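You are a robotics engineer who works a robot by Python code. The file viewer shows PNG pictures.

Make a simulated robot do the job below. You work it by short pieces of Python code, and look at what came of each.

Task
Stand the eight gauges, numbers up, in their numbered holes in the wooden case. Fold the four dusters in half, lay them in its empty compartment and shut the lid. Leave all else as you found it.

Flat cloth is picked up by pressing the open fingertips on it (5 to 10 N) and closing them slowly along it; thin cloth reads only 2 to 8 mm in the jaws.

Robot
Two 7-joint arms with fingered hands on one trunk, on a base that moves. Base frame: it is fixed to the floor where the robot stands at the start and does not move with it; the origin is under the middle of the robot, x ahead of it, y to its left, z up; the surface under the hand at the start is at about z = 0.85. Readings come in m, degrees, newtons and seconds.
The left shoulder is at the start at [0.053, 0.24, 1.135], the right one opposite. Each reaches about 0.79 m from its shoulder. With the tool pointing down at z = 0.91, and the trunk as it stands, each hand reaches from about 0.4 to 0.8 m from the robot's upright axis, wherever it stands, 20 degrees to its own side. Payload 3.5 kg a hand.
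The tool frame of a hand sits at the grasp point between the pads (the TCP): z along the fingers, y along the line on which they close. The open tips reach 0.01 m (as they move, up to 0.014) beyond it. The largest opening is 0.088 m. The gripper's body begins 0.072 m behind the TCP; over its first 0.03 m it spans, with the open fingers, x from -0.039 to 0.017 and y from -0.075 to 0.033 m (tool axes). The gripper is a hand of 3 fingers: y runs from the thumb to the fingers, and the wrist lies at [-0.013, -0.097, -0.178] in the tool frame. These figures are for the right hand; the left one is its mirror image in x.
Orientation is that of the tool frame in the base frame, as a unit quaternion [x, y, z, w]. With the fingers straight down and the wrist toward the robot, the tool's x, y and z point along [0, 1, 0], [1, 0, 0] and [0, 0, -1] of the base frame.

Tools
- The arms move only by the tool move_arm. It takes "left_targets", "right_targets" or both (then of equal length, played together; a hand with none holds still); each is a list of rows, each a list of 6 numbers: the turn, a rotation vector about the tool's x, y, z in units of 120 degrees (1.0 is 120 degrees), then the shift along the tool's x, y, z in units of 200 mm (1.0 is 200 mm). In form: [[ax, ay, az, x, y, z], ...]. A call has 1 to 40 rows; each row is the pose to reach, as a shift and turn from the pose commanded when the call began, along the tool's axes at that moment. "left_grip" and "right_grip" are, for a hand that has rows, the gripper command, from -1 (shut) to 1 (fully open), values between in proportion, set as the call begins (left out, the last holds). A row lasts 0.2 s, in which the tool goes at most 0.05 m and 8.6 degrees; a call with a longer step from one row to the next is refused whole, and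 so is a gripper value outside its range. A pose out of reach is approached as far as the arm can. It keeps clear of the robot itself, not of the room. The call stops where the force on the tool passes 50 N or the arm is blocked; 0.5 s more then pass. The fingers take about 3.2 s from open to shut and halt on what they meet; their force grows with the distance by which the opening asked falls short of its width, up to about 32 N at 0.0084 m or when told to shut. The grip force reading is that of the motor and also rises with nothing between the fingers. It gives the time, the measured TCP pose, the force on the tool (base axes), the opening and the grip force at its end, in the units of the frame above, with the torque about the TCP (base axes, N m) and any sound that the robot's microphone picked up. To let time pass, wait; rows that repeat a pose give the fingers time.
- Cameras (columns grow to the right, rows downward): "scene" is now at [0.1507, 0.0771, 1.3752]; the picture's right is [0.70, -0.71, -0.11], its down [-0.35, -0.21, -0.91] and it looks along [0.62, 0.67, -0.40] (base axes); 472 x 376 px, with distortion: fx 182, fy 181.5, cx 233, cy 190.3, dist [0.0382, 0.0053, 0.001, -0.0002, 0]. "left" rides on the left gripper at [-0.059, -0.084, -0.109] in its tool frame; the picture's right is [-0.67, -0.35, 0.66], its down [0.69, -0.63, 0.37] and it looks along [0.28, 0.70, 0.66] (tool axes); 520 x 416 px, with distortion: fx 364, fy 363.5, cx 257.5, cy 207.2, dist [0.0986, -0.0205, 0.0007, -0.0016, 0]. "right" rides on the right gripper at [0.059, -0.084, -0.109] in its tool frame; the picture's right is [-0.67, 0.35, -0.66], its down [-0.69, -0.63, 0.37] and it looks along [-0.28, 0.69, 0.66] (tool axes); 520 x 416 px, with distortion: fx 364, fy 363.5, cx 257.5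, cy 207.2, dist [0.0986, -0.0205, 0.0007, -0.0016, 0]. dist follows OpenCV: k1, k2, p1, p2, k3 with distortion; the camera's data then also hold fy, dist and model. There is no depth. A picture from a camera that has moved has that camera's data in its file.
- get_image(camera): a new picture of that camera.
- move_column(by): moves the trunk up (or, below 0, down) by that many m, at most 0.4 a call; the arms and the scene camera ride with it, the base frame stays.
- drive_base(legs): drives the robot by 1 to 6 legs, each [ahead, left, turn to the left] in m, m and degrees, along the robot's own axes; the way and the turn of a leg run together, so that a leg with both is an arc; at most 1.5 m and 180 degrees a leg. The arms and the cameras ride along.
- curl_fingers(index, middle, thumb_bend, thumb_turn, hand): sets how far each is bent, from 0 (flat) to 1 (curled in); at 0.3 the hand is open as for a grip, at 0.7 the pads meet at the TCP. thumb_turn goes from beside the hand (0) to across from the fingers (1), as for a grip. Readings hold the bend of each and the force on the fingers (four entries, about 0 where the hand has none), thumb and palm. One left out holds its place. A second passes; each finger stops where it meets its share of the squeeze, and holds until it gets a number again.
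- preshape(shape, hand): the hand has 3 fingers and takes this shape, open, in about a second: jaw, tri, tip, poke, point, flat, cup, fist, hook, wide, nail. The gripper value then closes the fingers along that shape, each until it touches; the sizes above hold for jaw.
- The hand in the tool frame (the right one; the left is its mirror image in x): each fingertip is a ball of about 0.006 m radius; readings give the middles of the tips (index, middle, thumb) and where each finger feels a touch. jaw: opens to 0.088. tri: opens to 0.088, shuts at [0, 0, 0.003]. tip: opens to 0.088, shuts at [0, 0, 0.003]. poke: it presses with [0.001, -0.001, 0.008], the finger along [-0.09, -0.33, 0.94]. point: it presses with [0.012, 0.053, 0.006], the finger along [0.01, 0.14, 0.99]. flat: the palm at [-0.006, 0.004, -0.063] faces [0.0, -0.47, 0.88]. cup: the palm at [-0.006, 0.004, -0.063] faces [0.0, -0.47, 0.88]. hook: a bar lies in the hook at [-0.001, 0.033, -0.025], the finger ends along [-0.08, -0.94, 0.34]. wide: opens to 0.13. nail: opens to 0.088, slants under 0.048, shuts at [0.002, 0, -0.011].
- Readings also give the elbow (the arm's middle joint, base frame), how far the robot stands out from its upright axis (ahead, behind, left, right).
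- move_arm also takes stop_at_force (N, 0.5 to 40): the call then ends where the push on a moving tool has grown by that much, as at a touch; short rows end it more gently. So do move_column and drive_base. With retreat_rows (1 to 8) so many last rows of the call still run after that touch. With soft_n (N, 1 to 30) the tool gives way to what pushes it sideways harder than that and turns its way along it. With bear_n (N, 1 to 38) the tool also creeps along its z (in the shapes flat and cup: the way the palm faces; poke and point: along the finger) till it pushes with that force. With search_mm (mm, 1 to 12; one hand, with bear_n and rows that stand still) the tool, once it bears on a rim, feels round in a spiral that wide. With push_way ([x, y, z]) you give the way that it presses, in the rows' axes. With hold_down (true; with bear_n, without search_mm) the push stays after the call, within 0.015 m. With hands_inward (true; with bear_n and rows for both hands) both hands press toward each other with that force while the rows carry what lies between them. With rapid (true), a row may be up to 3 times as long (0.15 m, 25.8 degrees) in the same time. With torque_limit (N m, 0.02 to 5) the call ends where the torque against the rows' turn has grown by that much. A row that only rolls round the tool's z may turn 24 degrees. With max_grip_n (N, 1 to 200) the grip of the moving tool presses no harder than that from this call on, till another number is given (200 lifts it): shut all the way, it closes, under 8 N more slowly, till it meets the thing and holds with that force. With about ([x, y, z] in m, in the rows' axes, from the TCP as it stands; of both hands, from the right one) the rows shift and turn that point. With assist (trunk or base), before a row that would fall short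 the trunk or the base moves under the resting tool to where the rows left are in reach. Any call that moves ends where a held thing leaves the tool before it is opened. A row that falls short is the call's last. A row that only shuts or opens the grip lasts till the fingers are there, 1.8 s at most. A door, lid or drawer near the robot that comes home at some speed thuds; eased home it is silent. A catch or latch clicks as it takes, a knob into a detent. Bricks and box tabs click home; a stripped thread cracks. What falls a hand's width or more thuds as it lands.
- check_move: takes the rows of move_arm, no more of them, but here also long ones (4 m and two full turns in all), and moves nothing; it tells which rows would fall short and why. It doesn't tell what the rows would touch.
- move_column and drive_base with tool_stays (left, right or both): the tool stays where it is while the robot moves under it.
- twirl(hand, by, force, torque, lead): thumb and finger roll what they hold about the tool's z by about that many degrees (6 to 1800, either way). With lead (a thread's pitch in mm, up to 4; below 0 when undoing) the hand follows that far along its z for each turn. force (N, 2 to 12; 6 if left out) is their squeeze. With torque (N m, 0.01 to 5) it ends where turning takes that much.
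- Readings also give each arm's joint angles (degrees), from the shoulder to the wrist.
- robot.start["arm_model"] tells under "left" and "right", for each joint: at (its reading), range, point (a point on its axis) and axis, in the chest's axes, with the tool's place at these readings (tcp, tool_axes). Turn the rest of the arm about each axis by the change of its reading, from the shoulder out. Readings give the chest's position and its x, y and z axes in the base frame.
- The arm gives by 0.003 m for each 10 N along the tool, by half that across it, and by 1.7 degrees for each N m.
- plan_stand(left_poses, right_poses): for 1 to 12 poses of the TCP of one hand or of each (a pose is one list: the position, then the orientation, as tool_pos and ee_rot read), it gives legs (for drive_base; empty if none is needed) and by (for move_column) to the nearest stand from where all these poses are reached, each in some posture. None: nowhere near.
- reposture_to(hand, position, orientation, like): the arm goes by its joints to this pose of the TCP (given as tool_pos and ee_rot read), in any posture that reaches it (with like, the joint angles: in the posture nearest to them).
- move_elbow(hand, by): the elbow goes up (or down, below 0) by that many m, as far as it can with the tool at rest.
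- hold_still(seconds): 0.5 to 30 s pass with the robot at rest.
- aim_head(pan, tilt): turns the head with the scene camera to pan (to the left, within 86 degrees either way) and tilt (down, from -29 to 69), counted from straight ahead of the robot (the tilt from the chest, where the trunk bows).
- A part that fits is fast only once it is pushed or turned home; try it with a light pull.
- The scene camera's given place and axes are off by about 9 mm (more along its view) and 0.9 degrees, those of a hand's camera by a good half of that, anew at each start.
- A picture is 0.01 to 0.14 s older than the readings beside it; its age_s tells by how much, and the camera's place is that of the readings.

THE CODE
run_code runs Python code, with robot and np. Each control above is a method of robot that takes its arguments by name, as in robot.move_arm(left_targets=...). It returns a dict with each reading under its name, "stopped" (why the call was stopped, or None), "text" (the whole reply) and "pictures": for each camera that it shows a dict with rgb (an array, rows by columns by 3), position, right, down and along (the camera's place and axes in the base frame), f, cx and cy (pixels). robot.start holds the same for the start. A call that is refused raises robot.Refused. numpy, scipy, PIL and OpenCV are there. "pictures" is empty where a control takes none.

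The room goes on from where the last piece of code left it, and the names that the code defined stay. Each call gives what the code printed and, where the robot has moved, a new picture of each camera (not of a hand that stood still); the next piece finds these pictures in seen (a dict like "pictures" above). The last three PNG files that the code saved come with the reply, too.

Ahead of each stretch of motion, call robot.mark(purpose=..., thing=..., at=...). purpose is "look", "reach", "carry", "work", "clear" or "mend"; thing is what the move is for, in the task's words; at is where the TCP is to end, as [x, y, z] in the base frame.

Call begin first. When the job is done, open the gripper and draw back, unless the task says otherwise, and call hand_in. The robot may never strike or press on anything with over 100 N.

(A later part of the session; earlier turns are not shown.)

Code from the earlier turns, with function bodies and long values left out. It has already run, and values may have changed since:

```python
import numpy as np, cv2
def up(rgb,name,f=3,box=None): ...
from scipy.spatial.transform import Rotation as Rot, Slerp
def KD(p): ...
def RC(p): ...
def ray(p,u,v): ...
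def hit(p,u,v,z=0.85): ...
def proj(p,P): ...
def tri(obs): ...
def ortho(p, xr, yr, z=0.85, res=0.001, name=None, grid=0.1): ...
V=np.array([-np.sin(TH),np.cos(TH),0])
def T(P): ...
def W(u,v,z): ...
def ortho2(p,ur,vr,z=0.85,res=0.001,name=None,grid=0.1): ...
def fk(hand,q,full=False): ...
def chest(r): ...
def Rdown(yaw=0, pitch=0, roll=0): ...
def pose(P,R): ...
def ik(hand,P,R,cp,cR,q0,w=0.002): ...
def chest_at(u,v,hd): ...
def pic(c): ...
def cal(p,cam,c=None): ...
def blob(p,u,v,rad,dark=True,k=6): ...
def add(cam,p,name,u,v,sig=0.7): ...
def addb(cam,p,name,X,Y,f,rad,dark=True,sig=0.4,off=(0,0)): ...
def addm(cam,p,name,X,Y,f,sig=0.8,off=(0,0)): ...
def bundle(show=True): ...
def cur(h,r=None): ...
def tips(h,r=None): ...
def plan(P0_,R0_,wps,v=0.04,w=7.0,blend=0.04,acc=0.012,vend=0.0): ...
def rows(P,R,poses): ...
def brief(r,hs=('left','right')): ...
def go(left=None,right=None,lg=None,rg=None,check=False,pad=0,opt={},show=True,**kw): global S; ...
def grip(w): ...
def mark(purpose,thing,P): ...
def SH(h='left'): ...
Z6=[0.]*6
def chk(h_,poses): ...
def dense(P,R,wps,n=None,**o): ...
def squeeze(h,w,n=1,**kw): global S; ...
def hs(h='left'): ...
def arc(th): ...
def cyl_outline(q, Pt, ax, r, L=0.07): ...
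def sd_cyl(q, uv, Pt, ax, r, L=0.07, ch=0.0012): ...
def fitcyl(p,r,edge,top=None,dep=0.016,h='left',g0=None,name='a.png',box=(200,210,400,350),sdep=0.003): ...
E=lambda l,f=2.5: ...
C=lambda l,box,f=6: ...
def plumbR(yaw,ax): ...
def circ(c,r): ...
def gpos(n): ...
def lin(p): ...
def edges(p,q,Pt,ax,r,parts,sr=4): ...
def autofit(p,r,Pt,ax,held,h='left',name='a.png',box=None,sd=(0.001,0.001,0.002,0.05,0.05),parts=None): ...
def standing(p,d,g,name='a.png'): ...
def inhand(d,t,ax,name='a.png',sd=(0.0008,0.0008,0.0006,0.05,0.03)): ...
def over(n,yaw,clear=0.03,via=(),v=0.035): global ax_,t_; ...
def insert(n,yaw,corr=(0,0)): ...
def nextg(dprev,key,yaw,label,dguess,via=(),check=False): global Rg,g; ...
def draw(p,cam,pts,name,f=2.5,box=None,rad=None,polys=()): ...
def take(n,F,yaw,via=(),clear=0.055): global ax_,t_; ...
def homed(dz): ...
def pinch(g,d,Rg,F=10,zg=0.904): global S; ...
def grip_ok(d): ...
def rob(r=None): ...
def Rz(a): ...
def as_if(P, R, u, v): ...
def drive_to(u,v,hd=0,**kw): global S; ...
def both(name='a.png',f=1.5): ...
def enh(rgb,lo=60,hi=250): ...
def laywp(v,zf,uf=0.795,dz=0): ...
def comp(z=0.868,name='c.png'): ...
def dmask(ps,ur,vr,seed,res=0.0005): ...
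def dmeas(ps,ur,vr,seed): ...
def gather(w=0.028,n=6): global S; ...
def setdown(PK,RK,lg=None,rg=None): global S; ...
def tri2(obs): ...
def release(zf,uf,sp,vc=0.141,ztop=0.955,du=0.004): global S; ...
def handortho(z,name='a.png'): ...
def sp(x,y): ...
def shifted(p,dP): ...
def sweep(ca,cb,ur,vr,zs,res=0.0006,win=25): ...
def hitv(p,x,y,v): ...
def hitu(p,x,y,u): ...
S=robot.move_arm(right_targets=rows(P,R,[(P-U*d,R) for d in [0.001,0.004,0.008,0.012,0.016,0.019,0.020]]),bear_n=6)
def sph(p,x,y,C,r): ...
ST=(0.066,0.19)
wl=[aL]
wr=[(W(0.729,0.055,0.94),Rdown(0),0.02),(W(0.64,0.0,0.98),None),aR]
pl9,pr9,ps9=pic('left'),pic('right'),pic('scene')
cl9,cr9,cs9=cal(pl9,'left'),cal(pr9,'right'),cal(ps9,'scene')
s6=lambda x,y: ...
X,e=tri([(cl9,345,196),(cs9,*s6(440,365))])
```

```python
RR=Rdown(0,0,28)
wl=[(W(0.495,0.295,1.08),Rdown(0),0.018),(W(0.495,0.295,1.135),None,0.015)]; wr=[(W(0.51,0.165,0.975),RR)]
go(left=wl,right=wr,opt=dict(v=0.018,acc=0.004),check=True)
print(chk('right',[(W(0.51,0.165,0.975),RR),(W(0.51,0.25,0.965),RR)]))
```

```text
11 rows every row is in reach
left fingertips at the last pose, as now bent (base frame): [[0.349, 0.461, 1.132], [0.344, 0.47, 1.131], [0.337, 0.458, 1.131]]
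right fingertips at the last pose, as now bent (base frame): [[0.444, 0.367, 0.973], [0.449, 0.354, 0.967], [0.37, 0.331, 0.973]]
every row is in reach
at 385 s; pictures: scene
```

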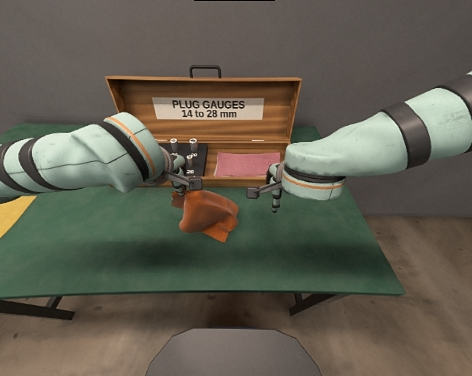

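```python
brief(S)
mark('mend','orange duster',W(0.51,0.24,0.96))
go(left=wl,right=wr,opt=dict(v=0.018,acc=0.004))
plA,prA,psA=pic('left'),pic('right'),pic('scene')
up((np.hstack([plA['rgb'],prA['rgb']])/255.)**0.75*255,'b.png',1.4); up((psA['rgb']/255.)**0.75*255,'a.png',6,(110,110,310,270))
```

```text
t 384.5 stopped None base [-0.0109, 0.1985, 22.2] chest [0.0053, 0.2078, 1.143]
left [0.4961 0.3094 1.0244] ypr [-0.   0.2 -0. ] F [-0.2 -0.4 -0.2] M [0.08, -0.13, 0.04] w 0.0 g 10.3 ff [0.0, 0.0, 0.1, 0.1, 0.0, 0.0] q [77, 56, -48, 135, 106, -131, 132] elb [0.39 0.6  1.13]
right [0.506  0.0991 0.995 ] ypr [-0.  0.  0.] F [ 0.9 -0.1 -0.3] M [-0.04, 0.08, -0.15] w 0.0697 g 0.0 ff [0.1, 0.1, 0.0, 0.0, 0.0, 0.0] q [129, 55, -112, 131, -136, 73, -90] elb [ 0.37 -0.15  1.33]
>> ["left joints allow a turn about the tool's z of: [130.0, -90.0]", "right joints allow a turn about the tool's z of: [290.0, -50.0]"]
t 387.2 stopped None base [-0.0109, 0.1985, 22.2] chest [0.0055, 0.2076, 1.1433]
left [0.4943 0.2945 1.1355] ypr [ 0.  -0.1  0.2] F [-0.8  0.3 -1.1] M [0.03, -0.15, -0.23] w 0.0 g 10.1 ff [0.0, 0.0, 0.1, 0.0, 0.0, 0.1] q [98, 58, -48, 126, 127, -134, 134] elb [0.39 0.58 1.23]
right [0.5101 0.165  0.9746] ypr [ 2.3 10.3 26.2] F [ 0.3 -2.4  1.5] M [0.07, -0.09, 0.13] w 0.0699 g 0.0 ff [0.1, 0.0, 0.0, 0.0, 0.1, 0.0] q [110, 58, -102, 132, -155, 60, -65] elb [ 0.39 -0.19  1.25]
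>> ["left joints allow a turn about the tool's z of: [110.0, -70.0]", "right joints allow a turn about the tool's z of: [290.0, -220.0]"]
at 388 s; pictures: scene, right, left, b.png, a.png
```

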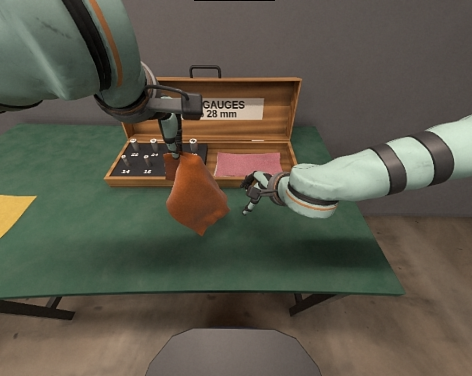

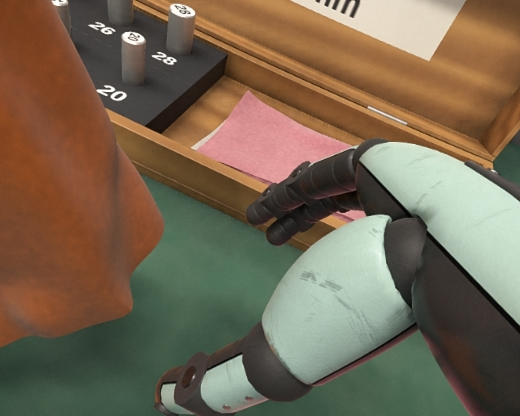

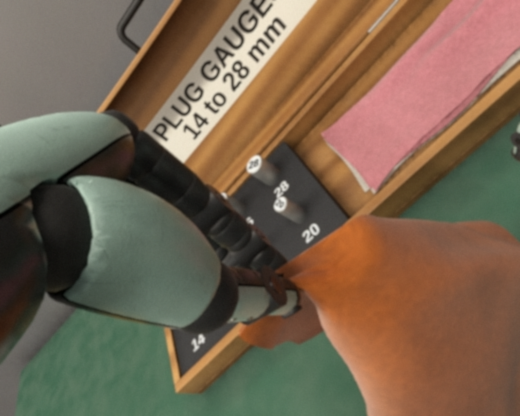

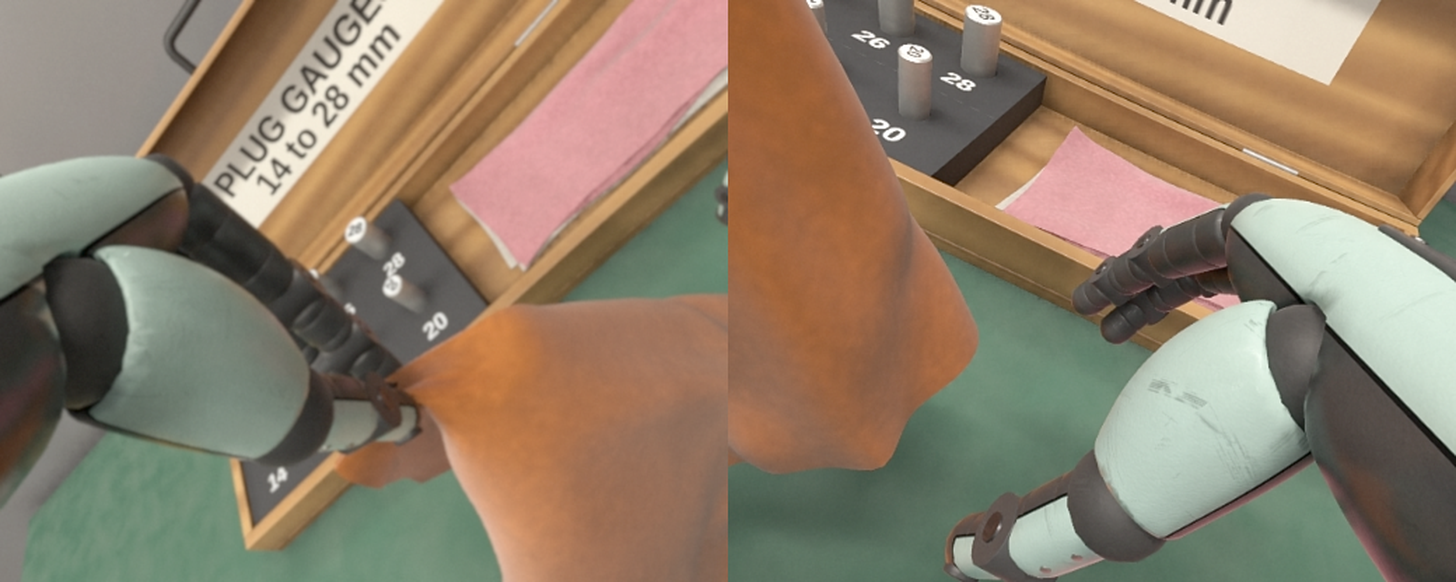

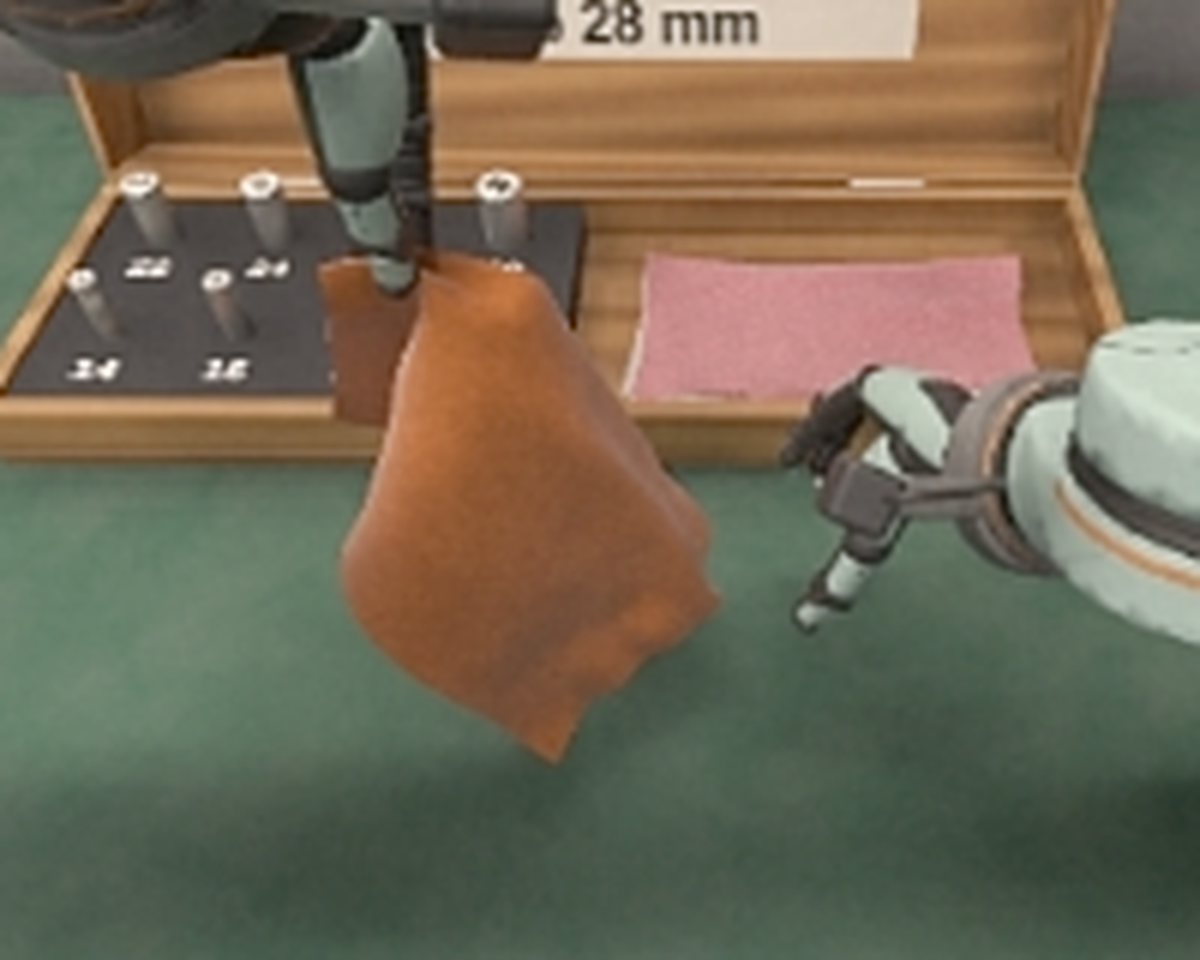

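```python
crA,csA=cal(prA,'right'),cal(psA,'scene'); s6=lambda x,y:(110+x/6-.5,110+y/6-.5)
E={}
for nm,a,b in(('lobe1',(131,313),(721,602)),('lobe2',(164,226),(712,537)),('valley',(131,280),(706,570)),('notch',(45,337),(655,652))):
    X,e=tri([(crA,*a),(csA,*s6(*b))]); E[nm]=X; print(nm,np.round(T(X),4),e,'dist to pinch',round(np.linalg.norm(X-cur('left')[0]),3))
Pp=cur('left')[0]
for r in(0.235,0.245,0.25): print(sph(csA,*s6(555,764),Pp,r))
print(sph(csA,*s6(590,700),Pp,0.232),sph(csA,*s6(620,688),Pp,0.228))
up((prA['rgb']/255.)**0.65*255,'b.png',4,(0,100,200,360)); up((psA['rgb']/255.)**0.65*255,'a.png',18,(185,185,240,242))
```

```text
lobe1 [0.4959 0.2019 0.938 ] [array([-0.1, -0.3]), array([0., 0.])] dist to pinch 0.218
lobe2 [0.5241 0.207  0.9578] [array([-4.6, 11.8]), array([-0.3, -2.2])] dist to pinch 0.2
valley [0.5044 0.2082 0.9495] [array([-0.1, -1.5]), array([0.1, 0.2])] dist to pinch 0.205
notch [0.4771 0.2298 0.9253] [array([-0.5, -2.5]), array([0.3, 0.3])] dist to pinch 0.221
[[0.289, 0.214, 1.216], [0.432, 0.271, 0.91]]
[[0.283, 0.212, 1.228], [0.438, 0.273, 0.898]]
[[0.281, 0.211, 1.234], [0.441, 0.274, 0.892]]
[[0.296, 0.21, 1.22], [0.463, 0.259, 0.908]] [[0.3, 0.207, 1.216], [0.466, 0.246, 0.915]]
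at 388 s; pictures: b.png, a.png
```

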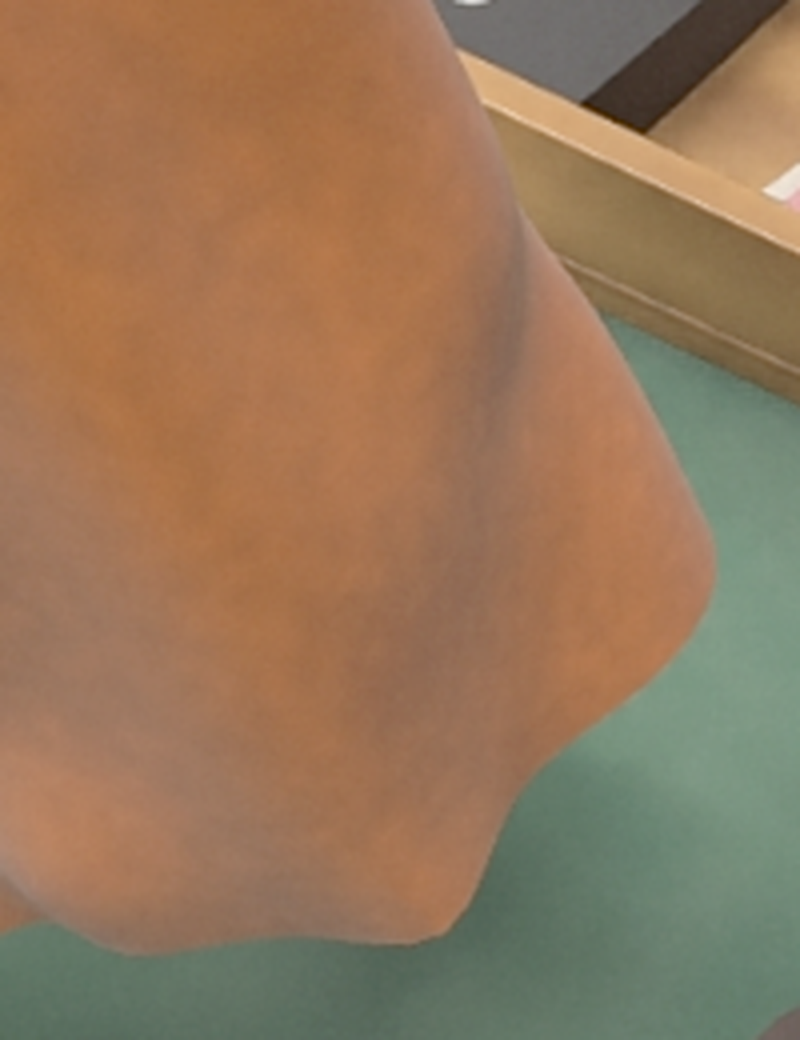

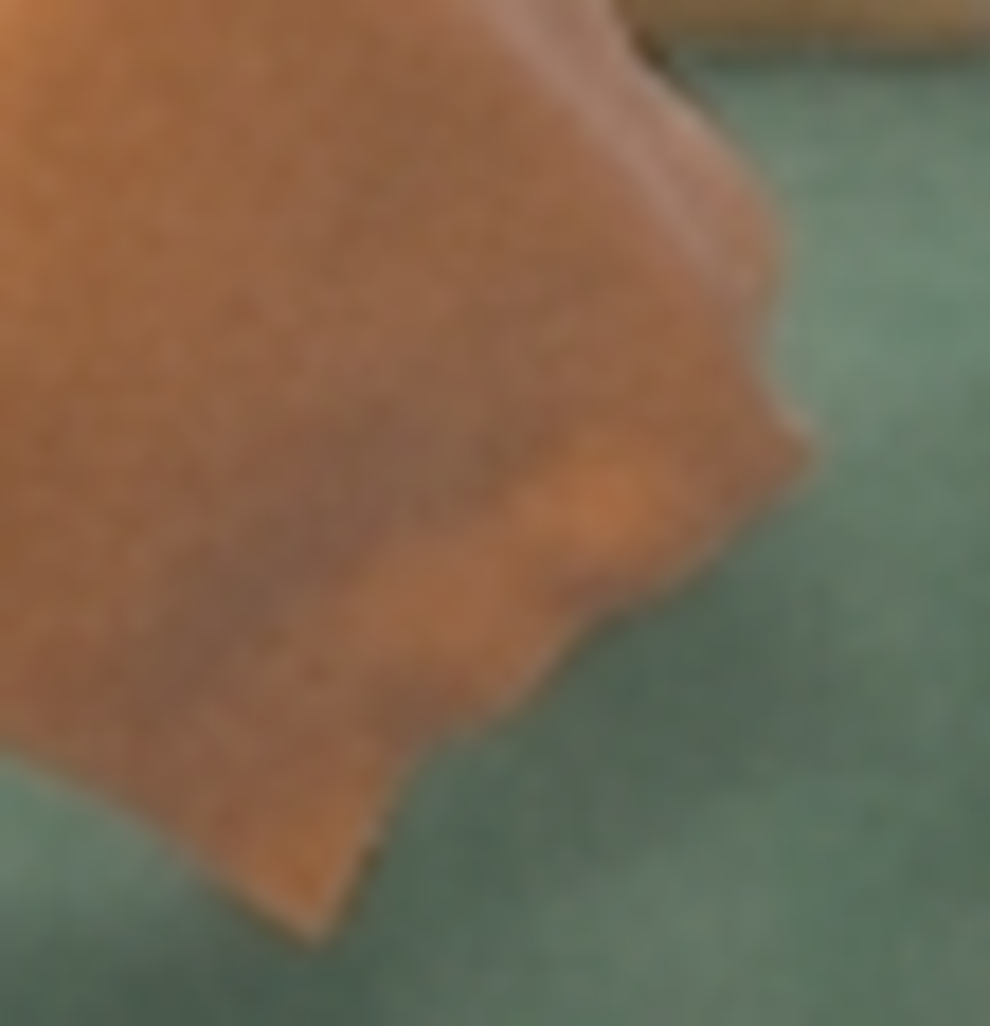

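```python
RP=Rdown(0,0,58)@Rot.from_rotvec([-np.radians(10),0,0]).as_matrix()
Pp_=W(0.514,0.229,0.963)
wr=[(Pp_-RP[:,2]*0.035,RP,0.02),(Pp_,RP,0.01)]
go(right=wr,opt=dict(v=0.02,acc=0.005,blend=0.015),check=True)
print(chk('right',[(Pp_,RP),(W(0.50,0.15,1.0),Rdown(0,0,25)),(W(0.495,0.10,1.02),Rdown(0))]))
```

```text
11 rows right hand would fall short: row 3, 4, 5, 6, 7, 8, 9, 10, 11 (row 3: joint 5 at its end (1 is at the shoulder); short by 0.003 m and 2.0 degrees; another posture of the arm reaches the last pose; with assist the robot looks for a place from which the rows are in reach)
right fingertips at the last pose, as now bent (base frame): [[0.425, 0.422, 0.969], [0.428, 0.414, 0.958], [0.347, 0.398, 0.958]]
right hand would fall short: row 1, 2 (row 1: joint 5 at its end (1 is at the shoulder); short by 0.051 m and 25.0 degrees; another posture of the arm reaches the last pose; with assist the robot looks for a place from which the rows are in reach)
at 391 s; pictures: scene
```

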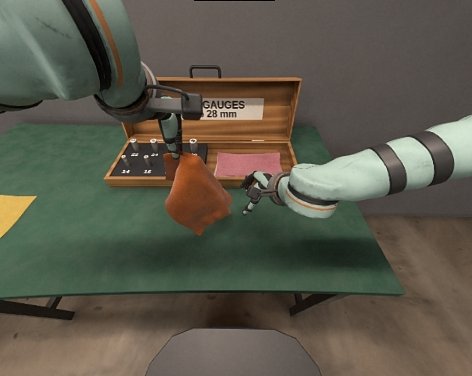

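```python
def RPf(roll,p,yaw=0): return Rdown(yaw,0,roll)@Rot.from_rotvec([-np.radians(p),0,0]).as_matrix()
for du,dz in((0,0),(0.05,0),(0.05,0.05),(0.1,0.06)):
    for roll,p in((40,0),(40,10),(50,0),(50,10),(58,10)):
        P_=W(0.514+du,0.229,0.963+dz); R_=RPf(roll,p)
        t=chk('right',dense(*cur('right'),[(P_,R_)]) if False else plan(*cur('right'),[(P_,R_)])[1](10))
        print(du,dz,roll,p,t[:150])
print(robot.start['arm_model']['right'])
```

```text
0 0 40 0 right hand would fall short: row 8, 9, 10 (row 8: joint 5 at its end (1 is at the shoulder); short by 0.008 m and 1.0 degrees; another posture of the 
0 0 40 10 right hand would fall short: row 4, 5, 6, 7, 8, 9, 10 (row 4: joint 5 at its end (1 is at the shoulder); short by 0.003 m and 1.0 degrees; another pos
0 0 50 0 right hand would fall short: row 6, 7, 8, 9, 10 (row 6: joint 5 at its end (1 is at the shoulder); short by 0.011 m and 4.0 degrees; another posture o
0 0 50 10 right hand would fall short: row 4, 5, 6, 7, 8, 9, 10 (row 4: joint 5 at its end (1 is at the shoulder); short by 0.007 m and 3.0 degrees; another pos
0 0 58 10 right hand would fall short: row 4, 5, 6, 7, 8, 9, 10 (row 4: joint 5 at its end (1 is at the shoulder); short by 0.009 m and 4.0 degrees; another pos
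0.05 0 40 0 every row is in reach
0.05 0 40 10 right hand would fall short: row 5, 6, 7, 8, 9, 10 (row 5: joint 5 at its end (1 is at the shoulder); short by 0.011 m and 2.0 degrees; another postur
0.05 0 50 0 every row is in reach
0.05 0 50 10 right hand would fall short: row 4, 5, 6, 7, 8, 9, 10 (row 4: joint 5 at its end (1 is at the shoulder); short by 0.004 m and 1.0 degrees; another pos
0.05 0 58 10 right hand would fall short: row 4, 5, 6, 7, 8, 9, 10 (row 4: joint 5 at its end (1 is at the shoulder); short by 0.008 m and 3.0 degrees; another pos
0.05 0.05 40 0 every row is in reach
0.05 0.05 40 10 right hand would fall short: row 7, 8, 9, 10 (row 7: joint 5 at its end (1 is at the shoulder); short by 0.01 m and 2.0 degrees; another posture of th
0.05 0.05 50 0 every row is in reach
0.05 0.05 50 10 right hand would fall short: row 5, 6, 7, 8, 9, 10 (row 5: joint 5 at its end (1 is at the shoulder); short by 0.006 m and 2.0 degrees; another postur
0.05 0.05 58 10 right hand would fall short: row 5, 6, 7, 8, 9, 10 (row 5: joint 5 at its end (1 is at the shoulder); short by 0.013 m and 4.0 degrees; another postur
0.1 0.06 40 0 every row is in reach
0.1 0.06 40 10 every row is in reach
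0.1 0.06 50 0 every row is in reach
0.1 0.06 50 10 right hand would fall short: row 7, 8, 9, 10 (row 7: joint 5 at its end (1 is at the shoulder); short by 0.005 m and 1.0 degrees; another posture of t
0.1 0.06 58 10 right hand would fall short: row 6, 7, 8, 9, 10 (row 6: joint 5 at its end (1 is at the shoulder); short by 0.011 m and 3.0 degrees; another posture o
{'at': [133.57, 33.7, -85.53, 94.96, -120.68, 98.59, -119.57], 'range': [[-66.0, 170.0], [-23.0, 147.0], [-147.0, 147.0], [2.0, 144.0], [-164.0, 164.0], [-164.0, 164.0], [-172.0, 172.0]], 'point': [[0.037, -0.1751, 0.0006], [0.0514, -0.2326, 0.0326], [0.114, -0.2396, 0.0974], [0.2644, -0.2274, 0.2474], [0.2931, -0.1365, 0.2586], [0.3107, 0.056, 0.2389], [0.3502, 0.0562, 0.2005]], 'axis': [[-0.0005, -0.9559, 0.2938], [0.6911, -0.2126, -0.6908], [0.6929, -0.0774, 0.7169], [-0.705, 0.1361, 0.696], [0.0909, 0.9907, -0.1015], [-0.1668, 0.4292, -0.8877], [0.7169, 0.0022, -0.6971]], 'slides': [False, False, False, False, False, False, False], 'tcp': [0.4337, 0.0692, 0.078], 'tool_axes': [[-0.0008, 1.0, 0.0023], [0.9882, 0.0005, 0.153], [0.153, 0.0024, -0.9882]]}
at 391 s; pictures: scene
```

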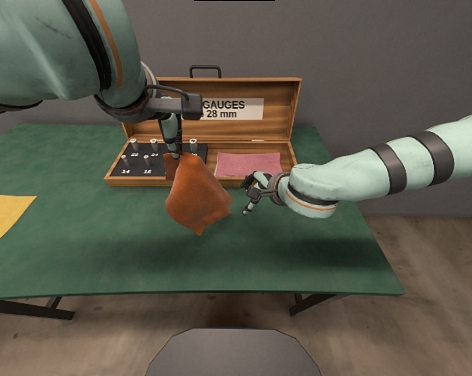

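```python
RP=RPf(50,0); Pp_=W(0.57,0.238,0.98)
wl=[(W(0.535,0.30,1.152),Rdown(10))]; wr=[(Pp_-RP[:,2]*0.045,RP)]
print(chk('right',plan(*cur('right'),wr+[(Pp_,RP)])[1](12)))
go(left=wl,right=wr,rg=grip(0.08),opt=dict(v=0.012,acc=0.003,w=4))
S=robot.hold_still(seconds=1.5)
plA,prA,psA=pic('left'),pic('right'),pic('scene')
up((prA['rgb']/255.)**0.7*255,'b.png',2.2); up((psA['rgb']/255.)**0.7*255,'a.png',8,(140,120,280,240))
```

```text
every row is in reach
t 393.1 stopped None base [-0.0109, 0.1985, 22.2] chest [0.0064, 0.2077, 1.1418]
left [0.5354 0.3001 1.152 ] ypr [ 9.8 -0.1  0.1] F [-1.7  0.6  0.4] M [0.12, -0.25, -0.19] w 0.0 g 9.7 ff [0.1, 0.2, 0.0, 0.0, 0.0, 0.0] q [103, 57, -54, 116, 127, -136, 137] elb [0.4  0.57 1.24]
right [0.5697 0.2041 1.0091] ypr [ 7.8 17.  47.5] F [-0.1 -1.3  0.4] M [-0.06, -0.03, 0.02] w 0.0806 g 0.1 ff [0.0, 0.1, 0.0, 0.0, 0.1, 0.0] q [97, 58, -90, 120, -158, 40, -53] elb [ 0.4 -0.2  1.2]
>> ["left joints allow a turn about the tool's z of: [120.0, -70.0]", "right joints allow a turn about the tool's z of: [360.0, -210.0]"]
at 395 s; pictures: scene, right, left, b.png, a.png
```

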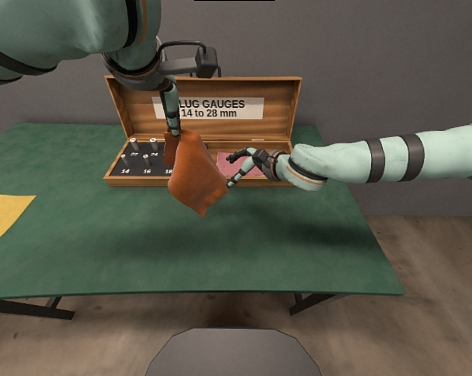

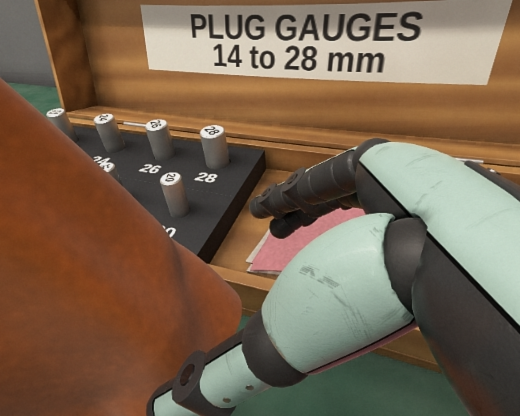

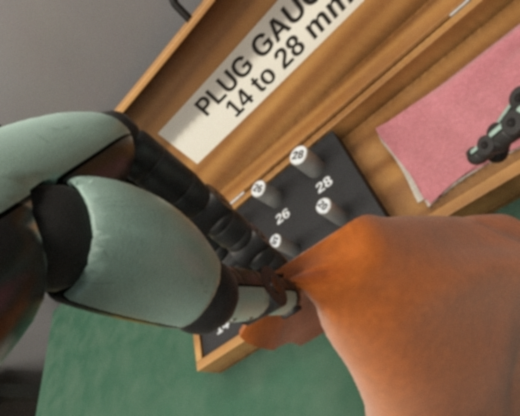

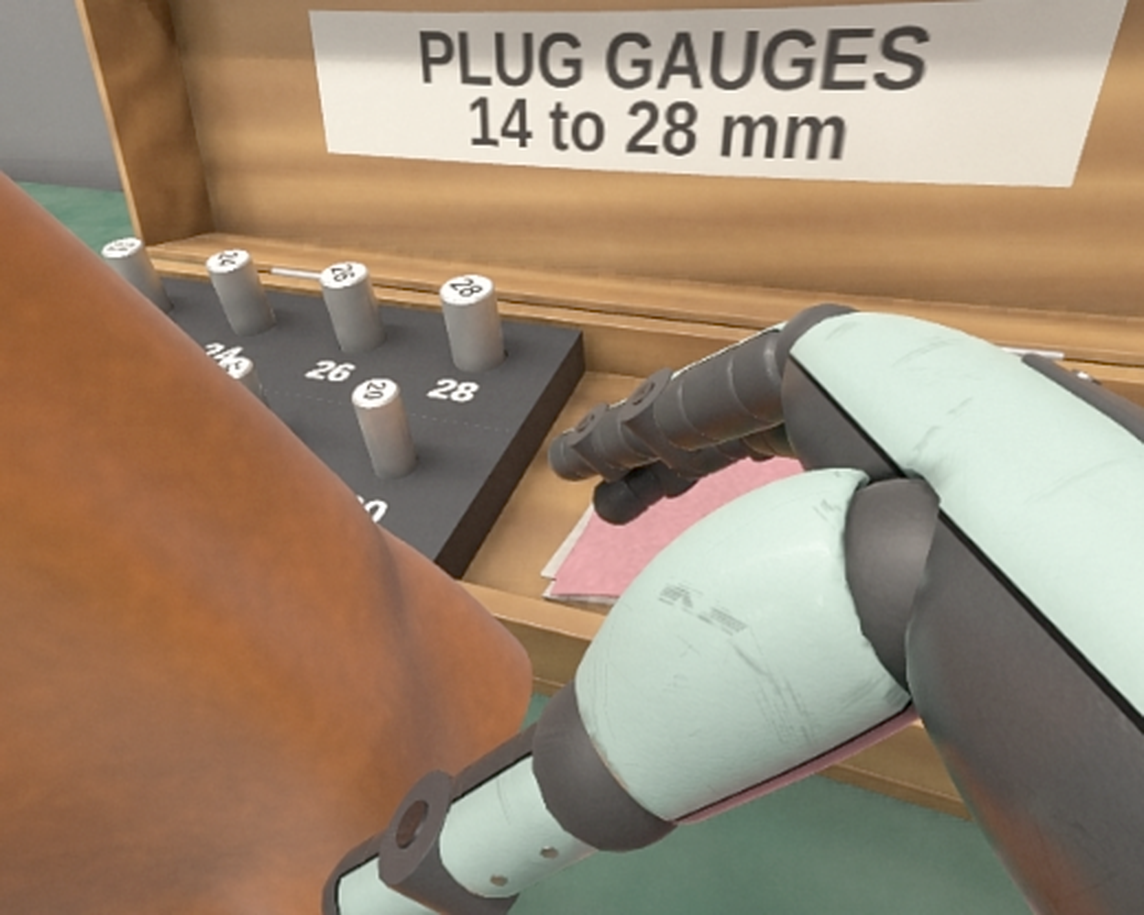

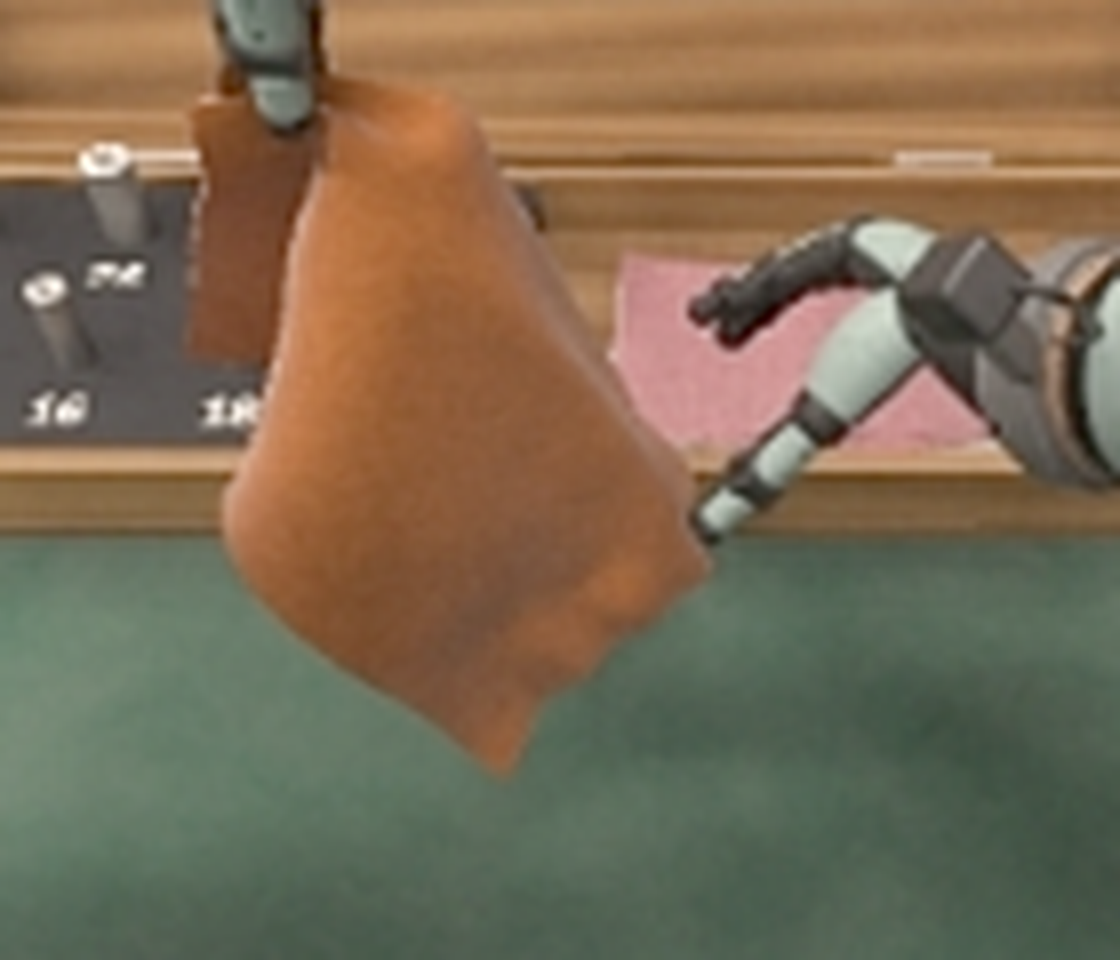

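```python
crA,csA=cal(prA,'right'),cal(psA,'scene'); s8=lambda x,y:(140+x/8-.5,120+y/8-.5); Pp=cur('left')[0]
print('lobe1',sph(csA,*s8(712,568),Pp,0.218))
print('lobe2',sph(crA,532/2.2-.5,690/2.2-.5,Pp,0.21),sph(crA,532/2.2-.5,690/2.2-.5,Pp,0.218))
X,e=tri([(crA,532/2.2-.5,690/2.2-.5),(csA,*s8(693,482))]); print(np.round(T(X),4),e)
X,e=tri([(crA,385/2.2-.5,528/2.2-.5),(csA,*s8(640,425))]); print('dent top',np.round(T(X),4),e)
# silhouette of the crest in the right picture, cut with planes u=const
for px in((500,625),(440,570),(385,528),(250,390)):
    print(px,[np.round(T(hitu(crA,px[0]/2.2,px[1]/2.2,u)),3).tolist() for u in(0.57,0.58,0.59)])
for px in((690,475),(640,425),(610,365),(560,290)):
    print(px,[np.round(T(hitu(csA,*s8(*px),u)),3).tolist() for u in(0.56,0.57,0.58,0.59)])
print(T(np.array(crA['position'])))
```

```text
lobe1 [[0.349, 0.196, 1.196], [0.546, 0.206, 0.956]]
lobe2 [[0.441, 0.123, 1.213], [0.582, 0.212, 0.967]] [[0.436, 0.119, 1.222], [0.587, 0.216, 0.958]]
[0.5868 0.2148 0.9565] [array([1.2, 2.7]), array([-0.3, -0.4])]
dent top [0.5682 0.2304 1.015 ] [array([-0.2, 22.9]), array([-0.8, -3.6])]
(500, 625) [[0.57, 0.209, 1.007], [0.58, 0.215, 0.992], [0.59, 0.222, 0.977]]
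(440, 570) [[0.57, 0.219, 1.019], [0.58, 0.227, 1.005], [0.59, 0.235, 0.992]]
(385, 528) [[0.57, 0.228, 1.027], [0.58, 0.237, 1.014], [0.59, 0.247, 1.002]]
(250, 390) [[0.57, 0.246, 1.054], [0.58, 0.257, 1.045], [0.59, 0.269, 1.035]]
(690, 475) [[0.56, 0.213, 0.987], [0.57, 0.214, 0.976], [0.58, 0.214, 0.966], [0.59, 0.215, 0.955]]
(640, 425) [[0.56, 0.228, 1.01], [0.57, 0.229, 1.0], [0.58, 0.23, 0.99], [0.59, 0.232, 0.98]]
(610, 365) [[0.56, 0.236, 1.036], [0.57, 0.237, 1.027], [0.58, 0.239, 1.018], [0.59, 0.24, 1.008]]
(560, 290) [[0.56, 0.248, 1.065], [0.57, 0.25, 1.057], [0.58, 0.252, 1.048], [0.59, 0.253, 1.04]]
[0.49076939 0.15438398 1.12606801]
at 395 s; pictures: none, as the robot has not moved
```

```python
Pp_=W(0.564,0.236,0.981)
go(right=[(Pp_,RP,0.009)],opt=dict(v=0.009,acc=0.003))
a=pic('right')['rgb']; sa=pic('scene')['rgb'][120:240,140:280]
S=robot.move_arm(right_targets=[Z6]*3,right_grip=grip(0.03)); b=pic('right')['rgb']; sb=pic('scene')['rgb'][120:240,140:280]; brief(S,['right'])
up((np.hstack([a,b])/255.)**0.7*255,'b.png',1.4); up((np.hstack([sa,sb])/255.)**0.7*255,'a.png',5)
```

```text
t 396.6 stopped None base [-0.0109, 0.1985, 22.2] chest [0.0057, 0.2077, 1.1435]
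right [0.5642 0.2361 0.9812] ypr [ 7.8 16.8 48.1] F [ 1.1 -0.9  0.8] M [-0.06, 0.03, 0.13] w 0.0806 g 0.1 ff [0.0, 0.0, 0.0, 0.1, 0.1, 0.1] q [84, 50, -79, 117, -164, 49, -62] elb [ 0.41 -0.19  1.14]
>> ["right joints allow a turn about the tool's z of: [290.0, 0.0]"]
t 398.9 stopped None base [-0.0109, 0.1985, 22.2] chest [0.0057, 0.2077, 1.1435]
right [0.5641 0.2361 0.9812] ypr [ 7.8 16.8 48.1] F [ 2.4 -2.   1.2] M [-0.09, 0.2, 0.44] w 0.0195 g 1.4 ff [0.1, 0.1, 0.1, 0.0, 0.0, 0.0] q [84, 50, -79, 117, -164, 49, -62] elb [ 0.41 -0.19  1.14]
>> ["right joints allow a turn about the tool's z of: [290.0, 0.0]"]
at 399 s; pictures: scene, right, b.png, a.png
```

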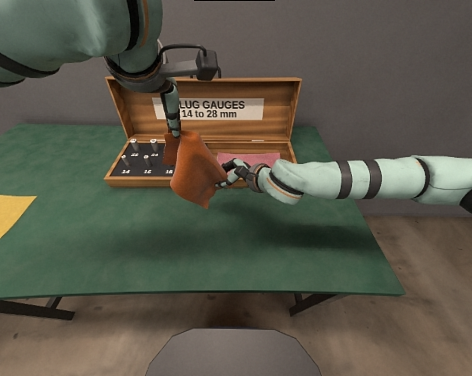

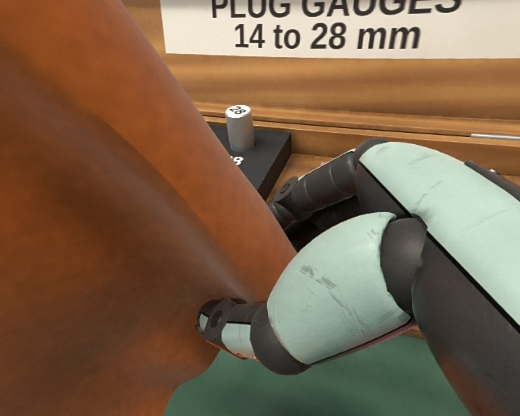

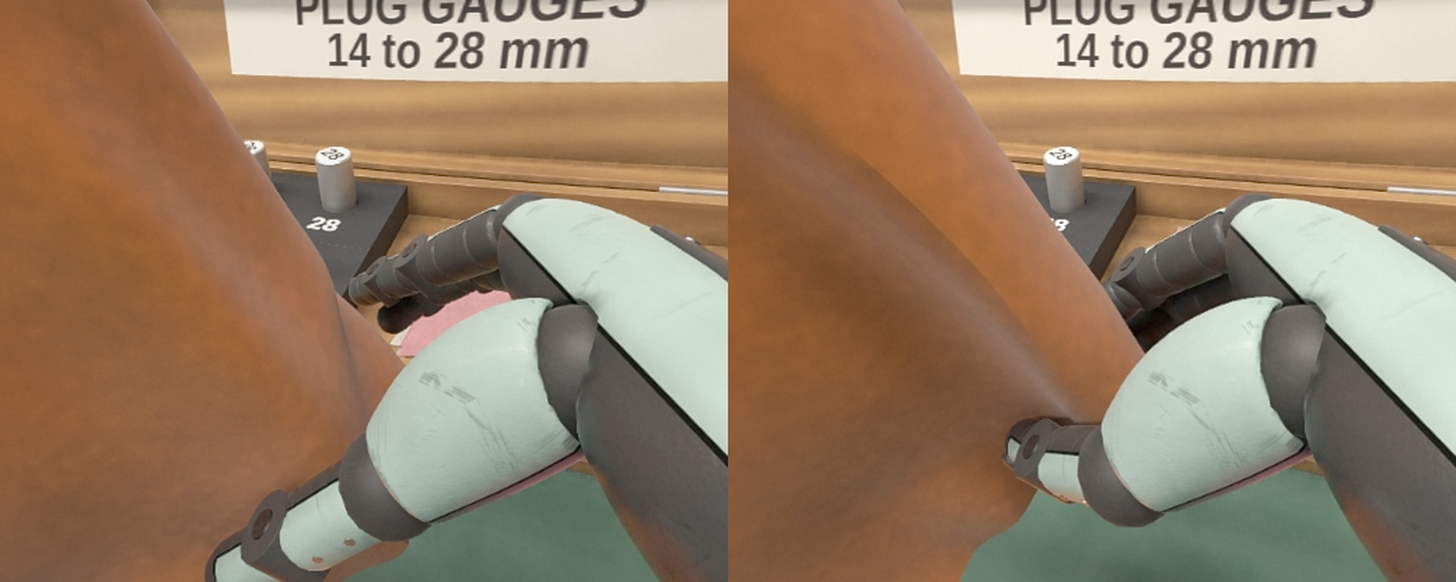

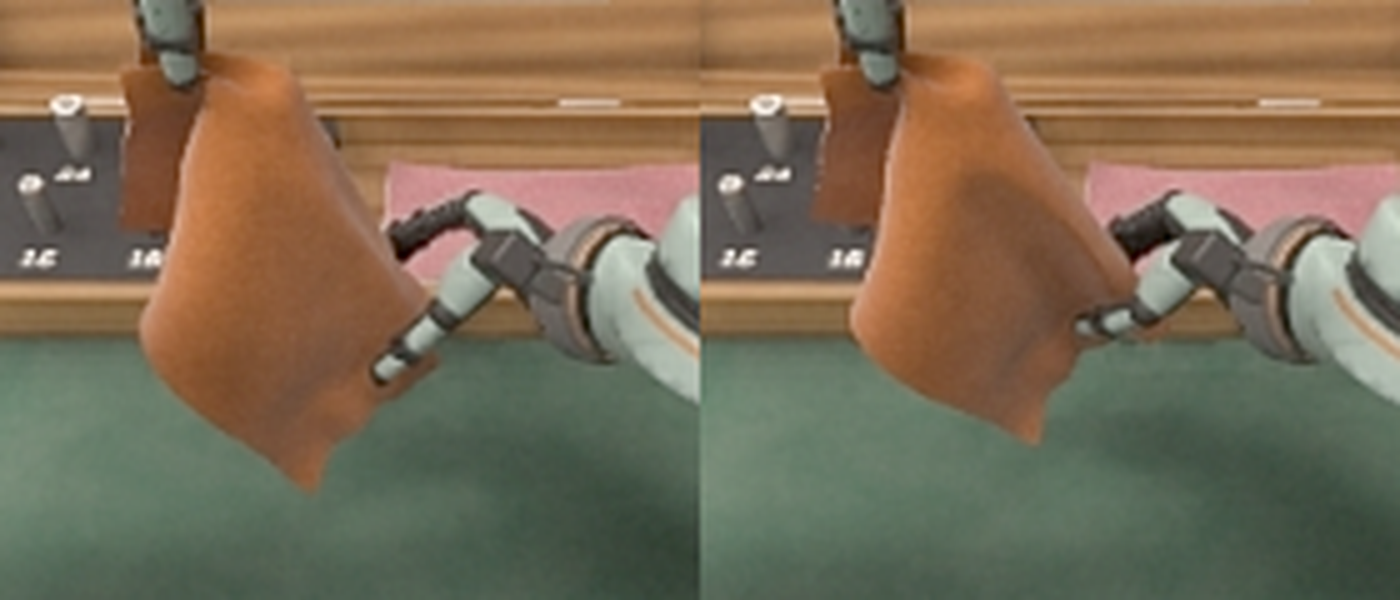

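```python
S=robot.move_arm(right_targets=[Z6]*2,right_grip=-1,max_grip_n=11); brief(S,['right']); print(S['right_fingertips'])
(PL,RL),(PR,RR_)=cur('left'),cur('right'); D=np.linalg.norm(PL-PR); print(D)
SP=round(D-0.002,4)
C0=(PL+PR)/2; C1=W(0.51,0.19,1.01); d0=(PL-PR)/D
rot=Rot.align_vectors([V],[d0])[0].as_rotvec()
n=20; ts=(1-np.cos(np.pi*np.arange(1,n+1)/n))/2
slL=Slerp([0,1],Rot.from_matrix([RL,Rdown(0)])); slR=Slerp([0,1],Rot.from_matrix([RR_,Rdown(0)]))
pl_=[];pr_=[]
for t in ts:
    d=Rot.from_rotvec(rot*t).apply(d0)*(D-0.002*t-0.004*np.sin(np.pi*t))/2; C=C0+(C1-C0)*t
    pl_.append((C+d,slL(t).as_matrix())); pr_.append((C-d,slR(t).as_matrix()))
A=dict(left_targets=rows(PL,RL,pl_),right_targets=rows(PR,RR_,pr_))
t=robot.check_move(**A)['text']; print(t)
if t.startswith('every row') and S['right_grip_force']>7:
    S=robot.move_arm(**A); brief(S); print(S['right_fingertips'])
plA,prA,psA=pic('left'),pic('right'),pic('scene')
up((np.hstack([plA['rgb'],prA['rgb']])/255.)**0.75*255,'b.png',1.4); up((psA['rgb']/255.)**0.75*255,'a.png',8,(160,160,310,260))
```

```text
t 400.2 stopped None base [-0.0109, 0.1985, 22.2] chest [0.0057, 0.2077, 1.1435]
right [0.5641 0.2361 0.9812] ypr [ 7.8 16.8 48.1] F [ 1.9 -1.7  0.6] M [-0.07, 0.13, 0.4] w 0.0094 g 10.6 ff [0.1, 0.0, 0.0, 0.0, 0.0, 0.0] q [84, 50, -79, 117, -164, 49, -62] elb [ 0.41 -0.19  1.14]
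>> ["right joints allow a turn about the tool's z of: [290.0, 0.0]"]
[[0.0049, 0.0071, 0.0024], [-0.0097, 0.0076, 0.0015], [0.0008, -0.0049, 0.0004]]
0.18461324437861978
every row is in reach
left fingertips at the last pose, as now bent (base frame): [[0.368, 0.454, 1.007], [0.363, 0.463, 1.006], [0.356, 0.451, 1.006]]
right fingertips at the last pose, as now bent (base frame): [[0.439, 0.292, 1.008], [0.444, 0.278, 1.008], [0.428, 0.284, 1.01]]
t 404.8 stopped None base [-0.0109, 0.1985, 22.2] chest [0.0057, 0.2076, 1.1428]
left [0.5101 0.2806 1.0104] ypr [ 0.1 -0.1 -0.1] F [-0.9  0.9 -0.1] M [-0.03, 0.03, -0.05] w 0.0 g 10.1 ff [0.1, 0.1, 0.0, 0.1, 0.1, 0.0] q [78, 50, -52, 130, 102, -132, 134] elb [0.4  0.57 1.12]
right [0.5092 0.0995 1.0095] ypr [-0.1  0.1  0.2] F [1.2 0.9 0.2] M [-0.16, 0.17, -0.18] w 0.0034 g 11.4 ff [0.1, 0.1, 0.0, 0.0, 0.0, 0.1] q [121, 59, -101, 131, -138, 83, -99] elb [ 0.37 -0.18  1.3 ]
>> ["left joints allow a turn about the tool's z of: [140.0, -80.0]", "right joints allow a turn about the tool's z of: [320.0, -50.0]"]
[[0.0049, 0.0062, 0.003], [-0.0086, 0.0056, 0.0035], [0.0008, -0.0053, 0.0011]]
at 405 s; pictures: scene, right, left, b.png, a.png
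```

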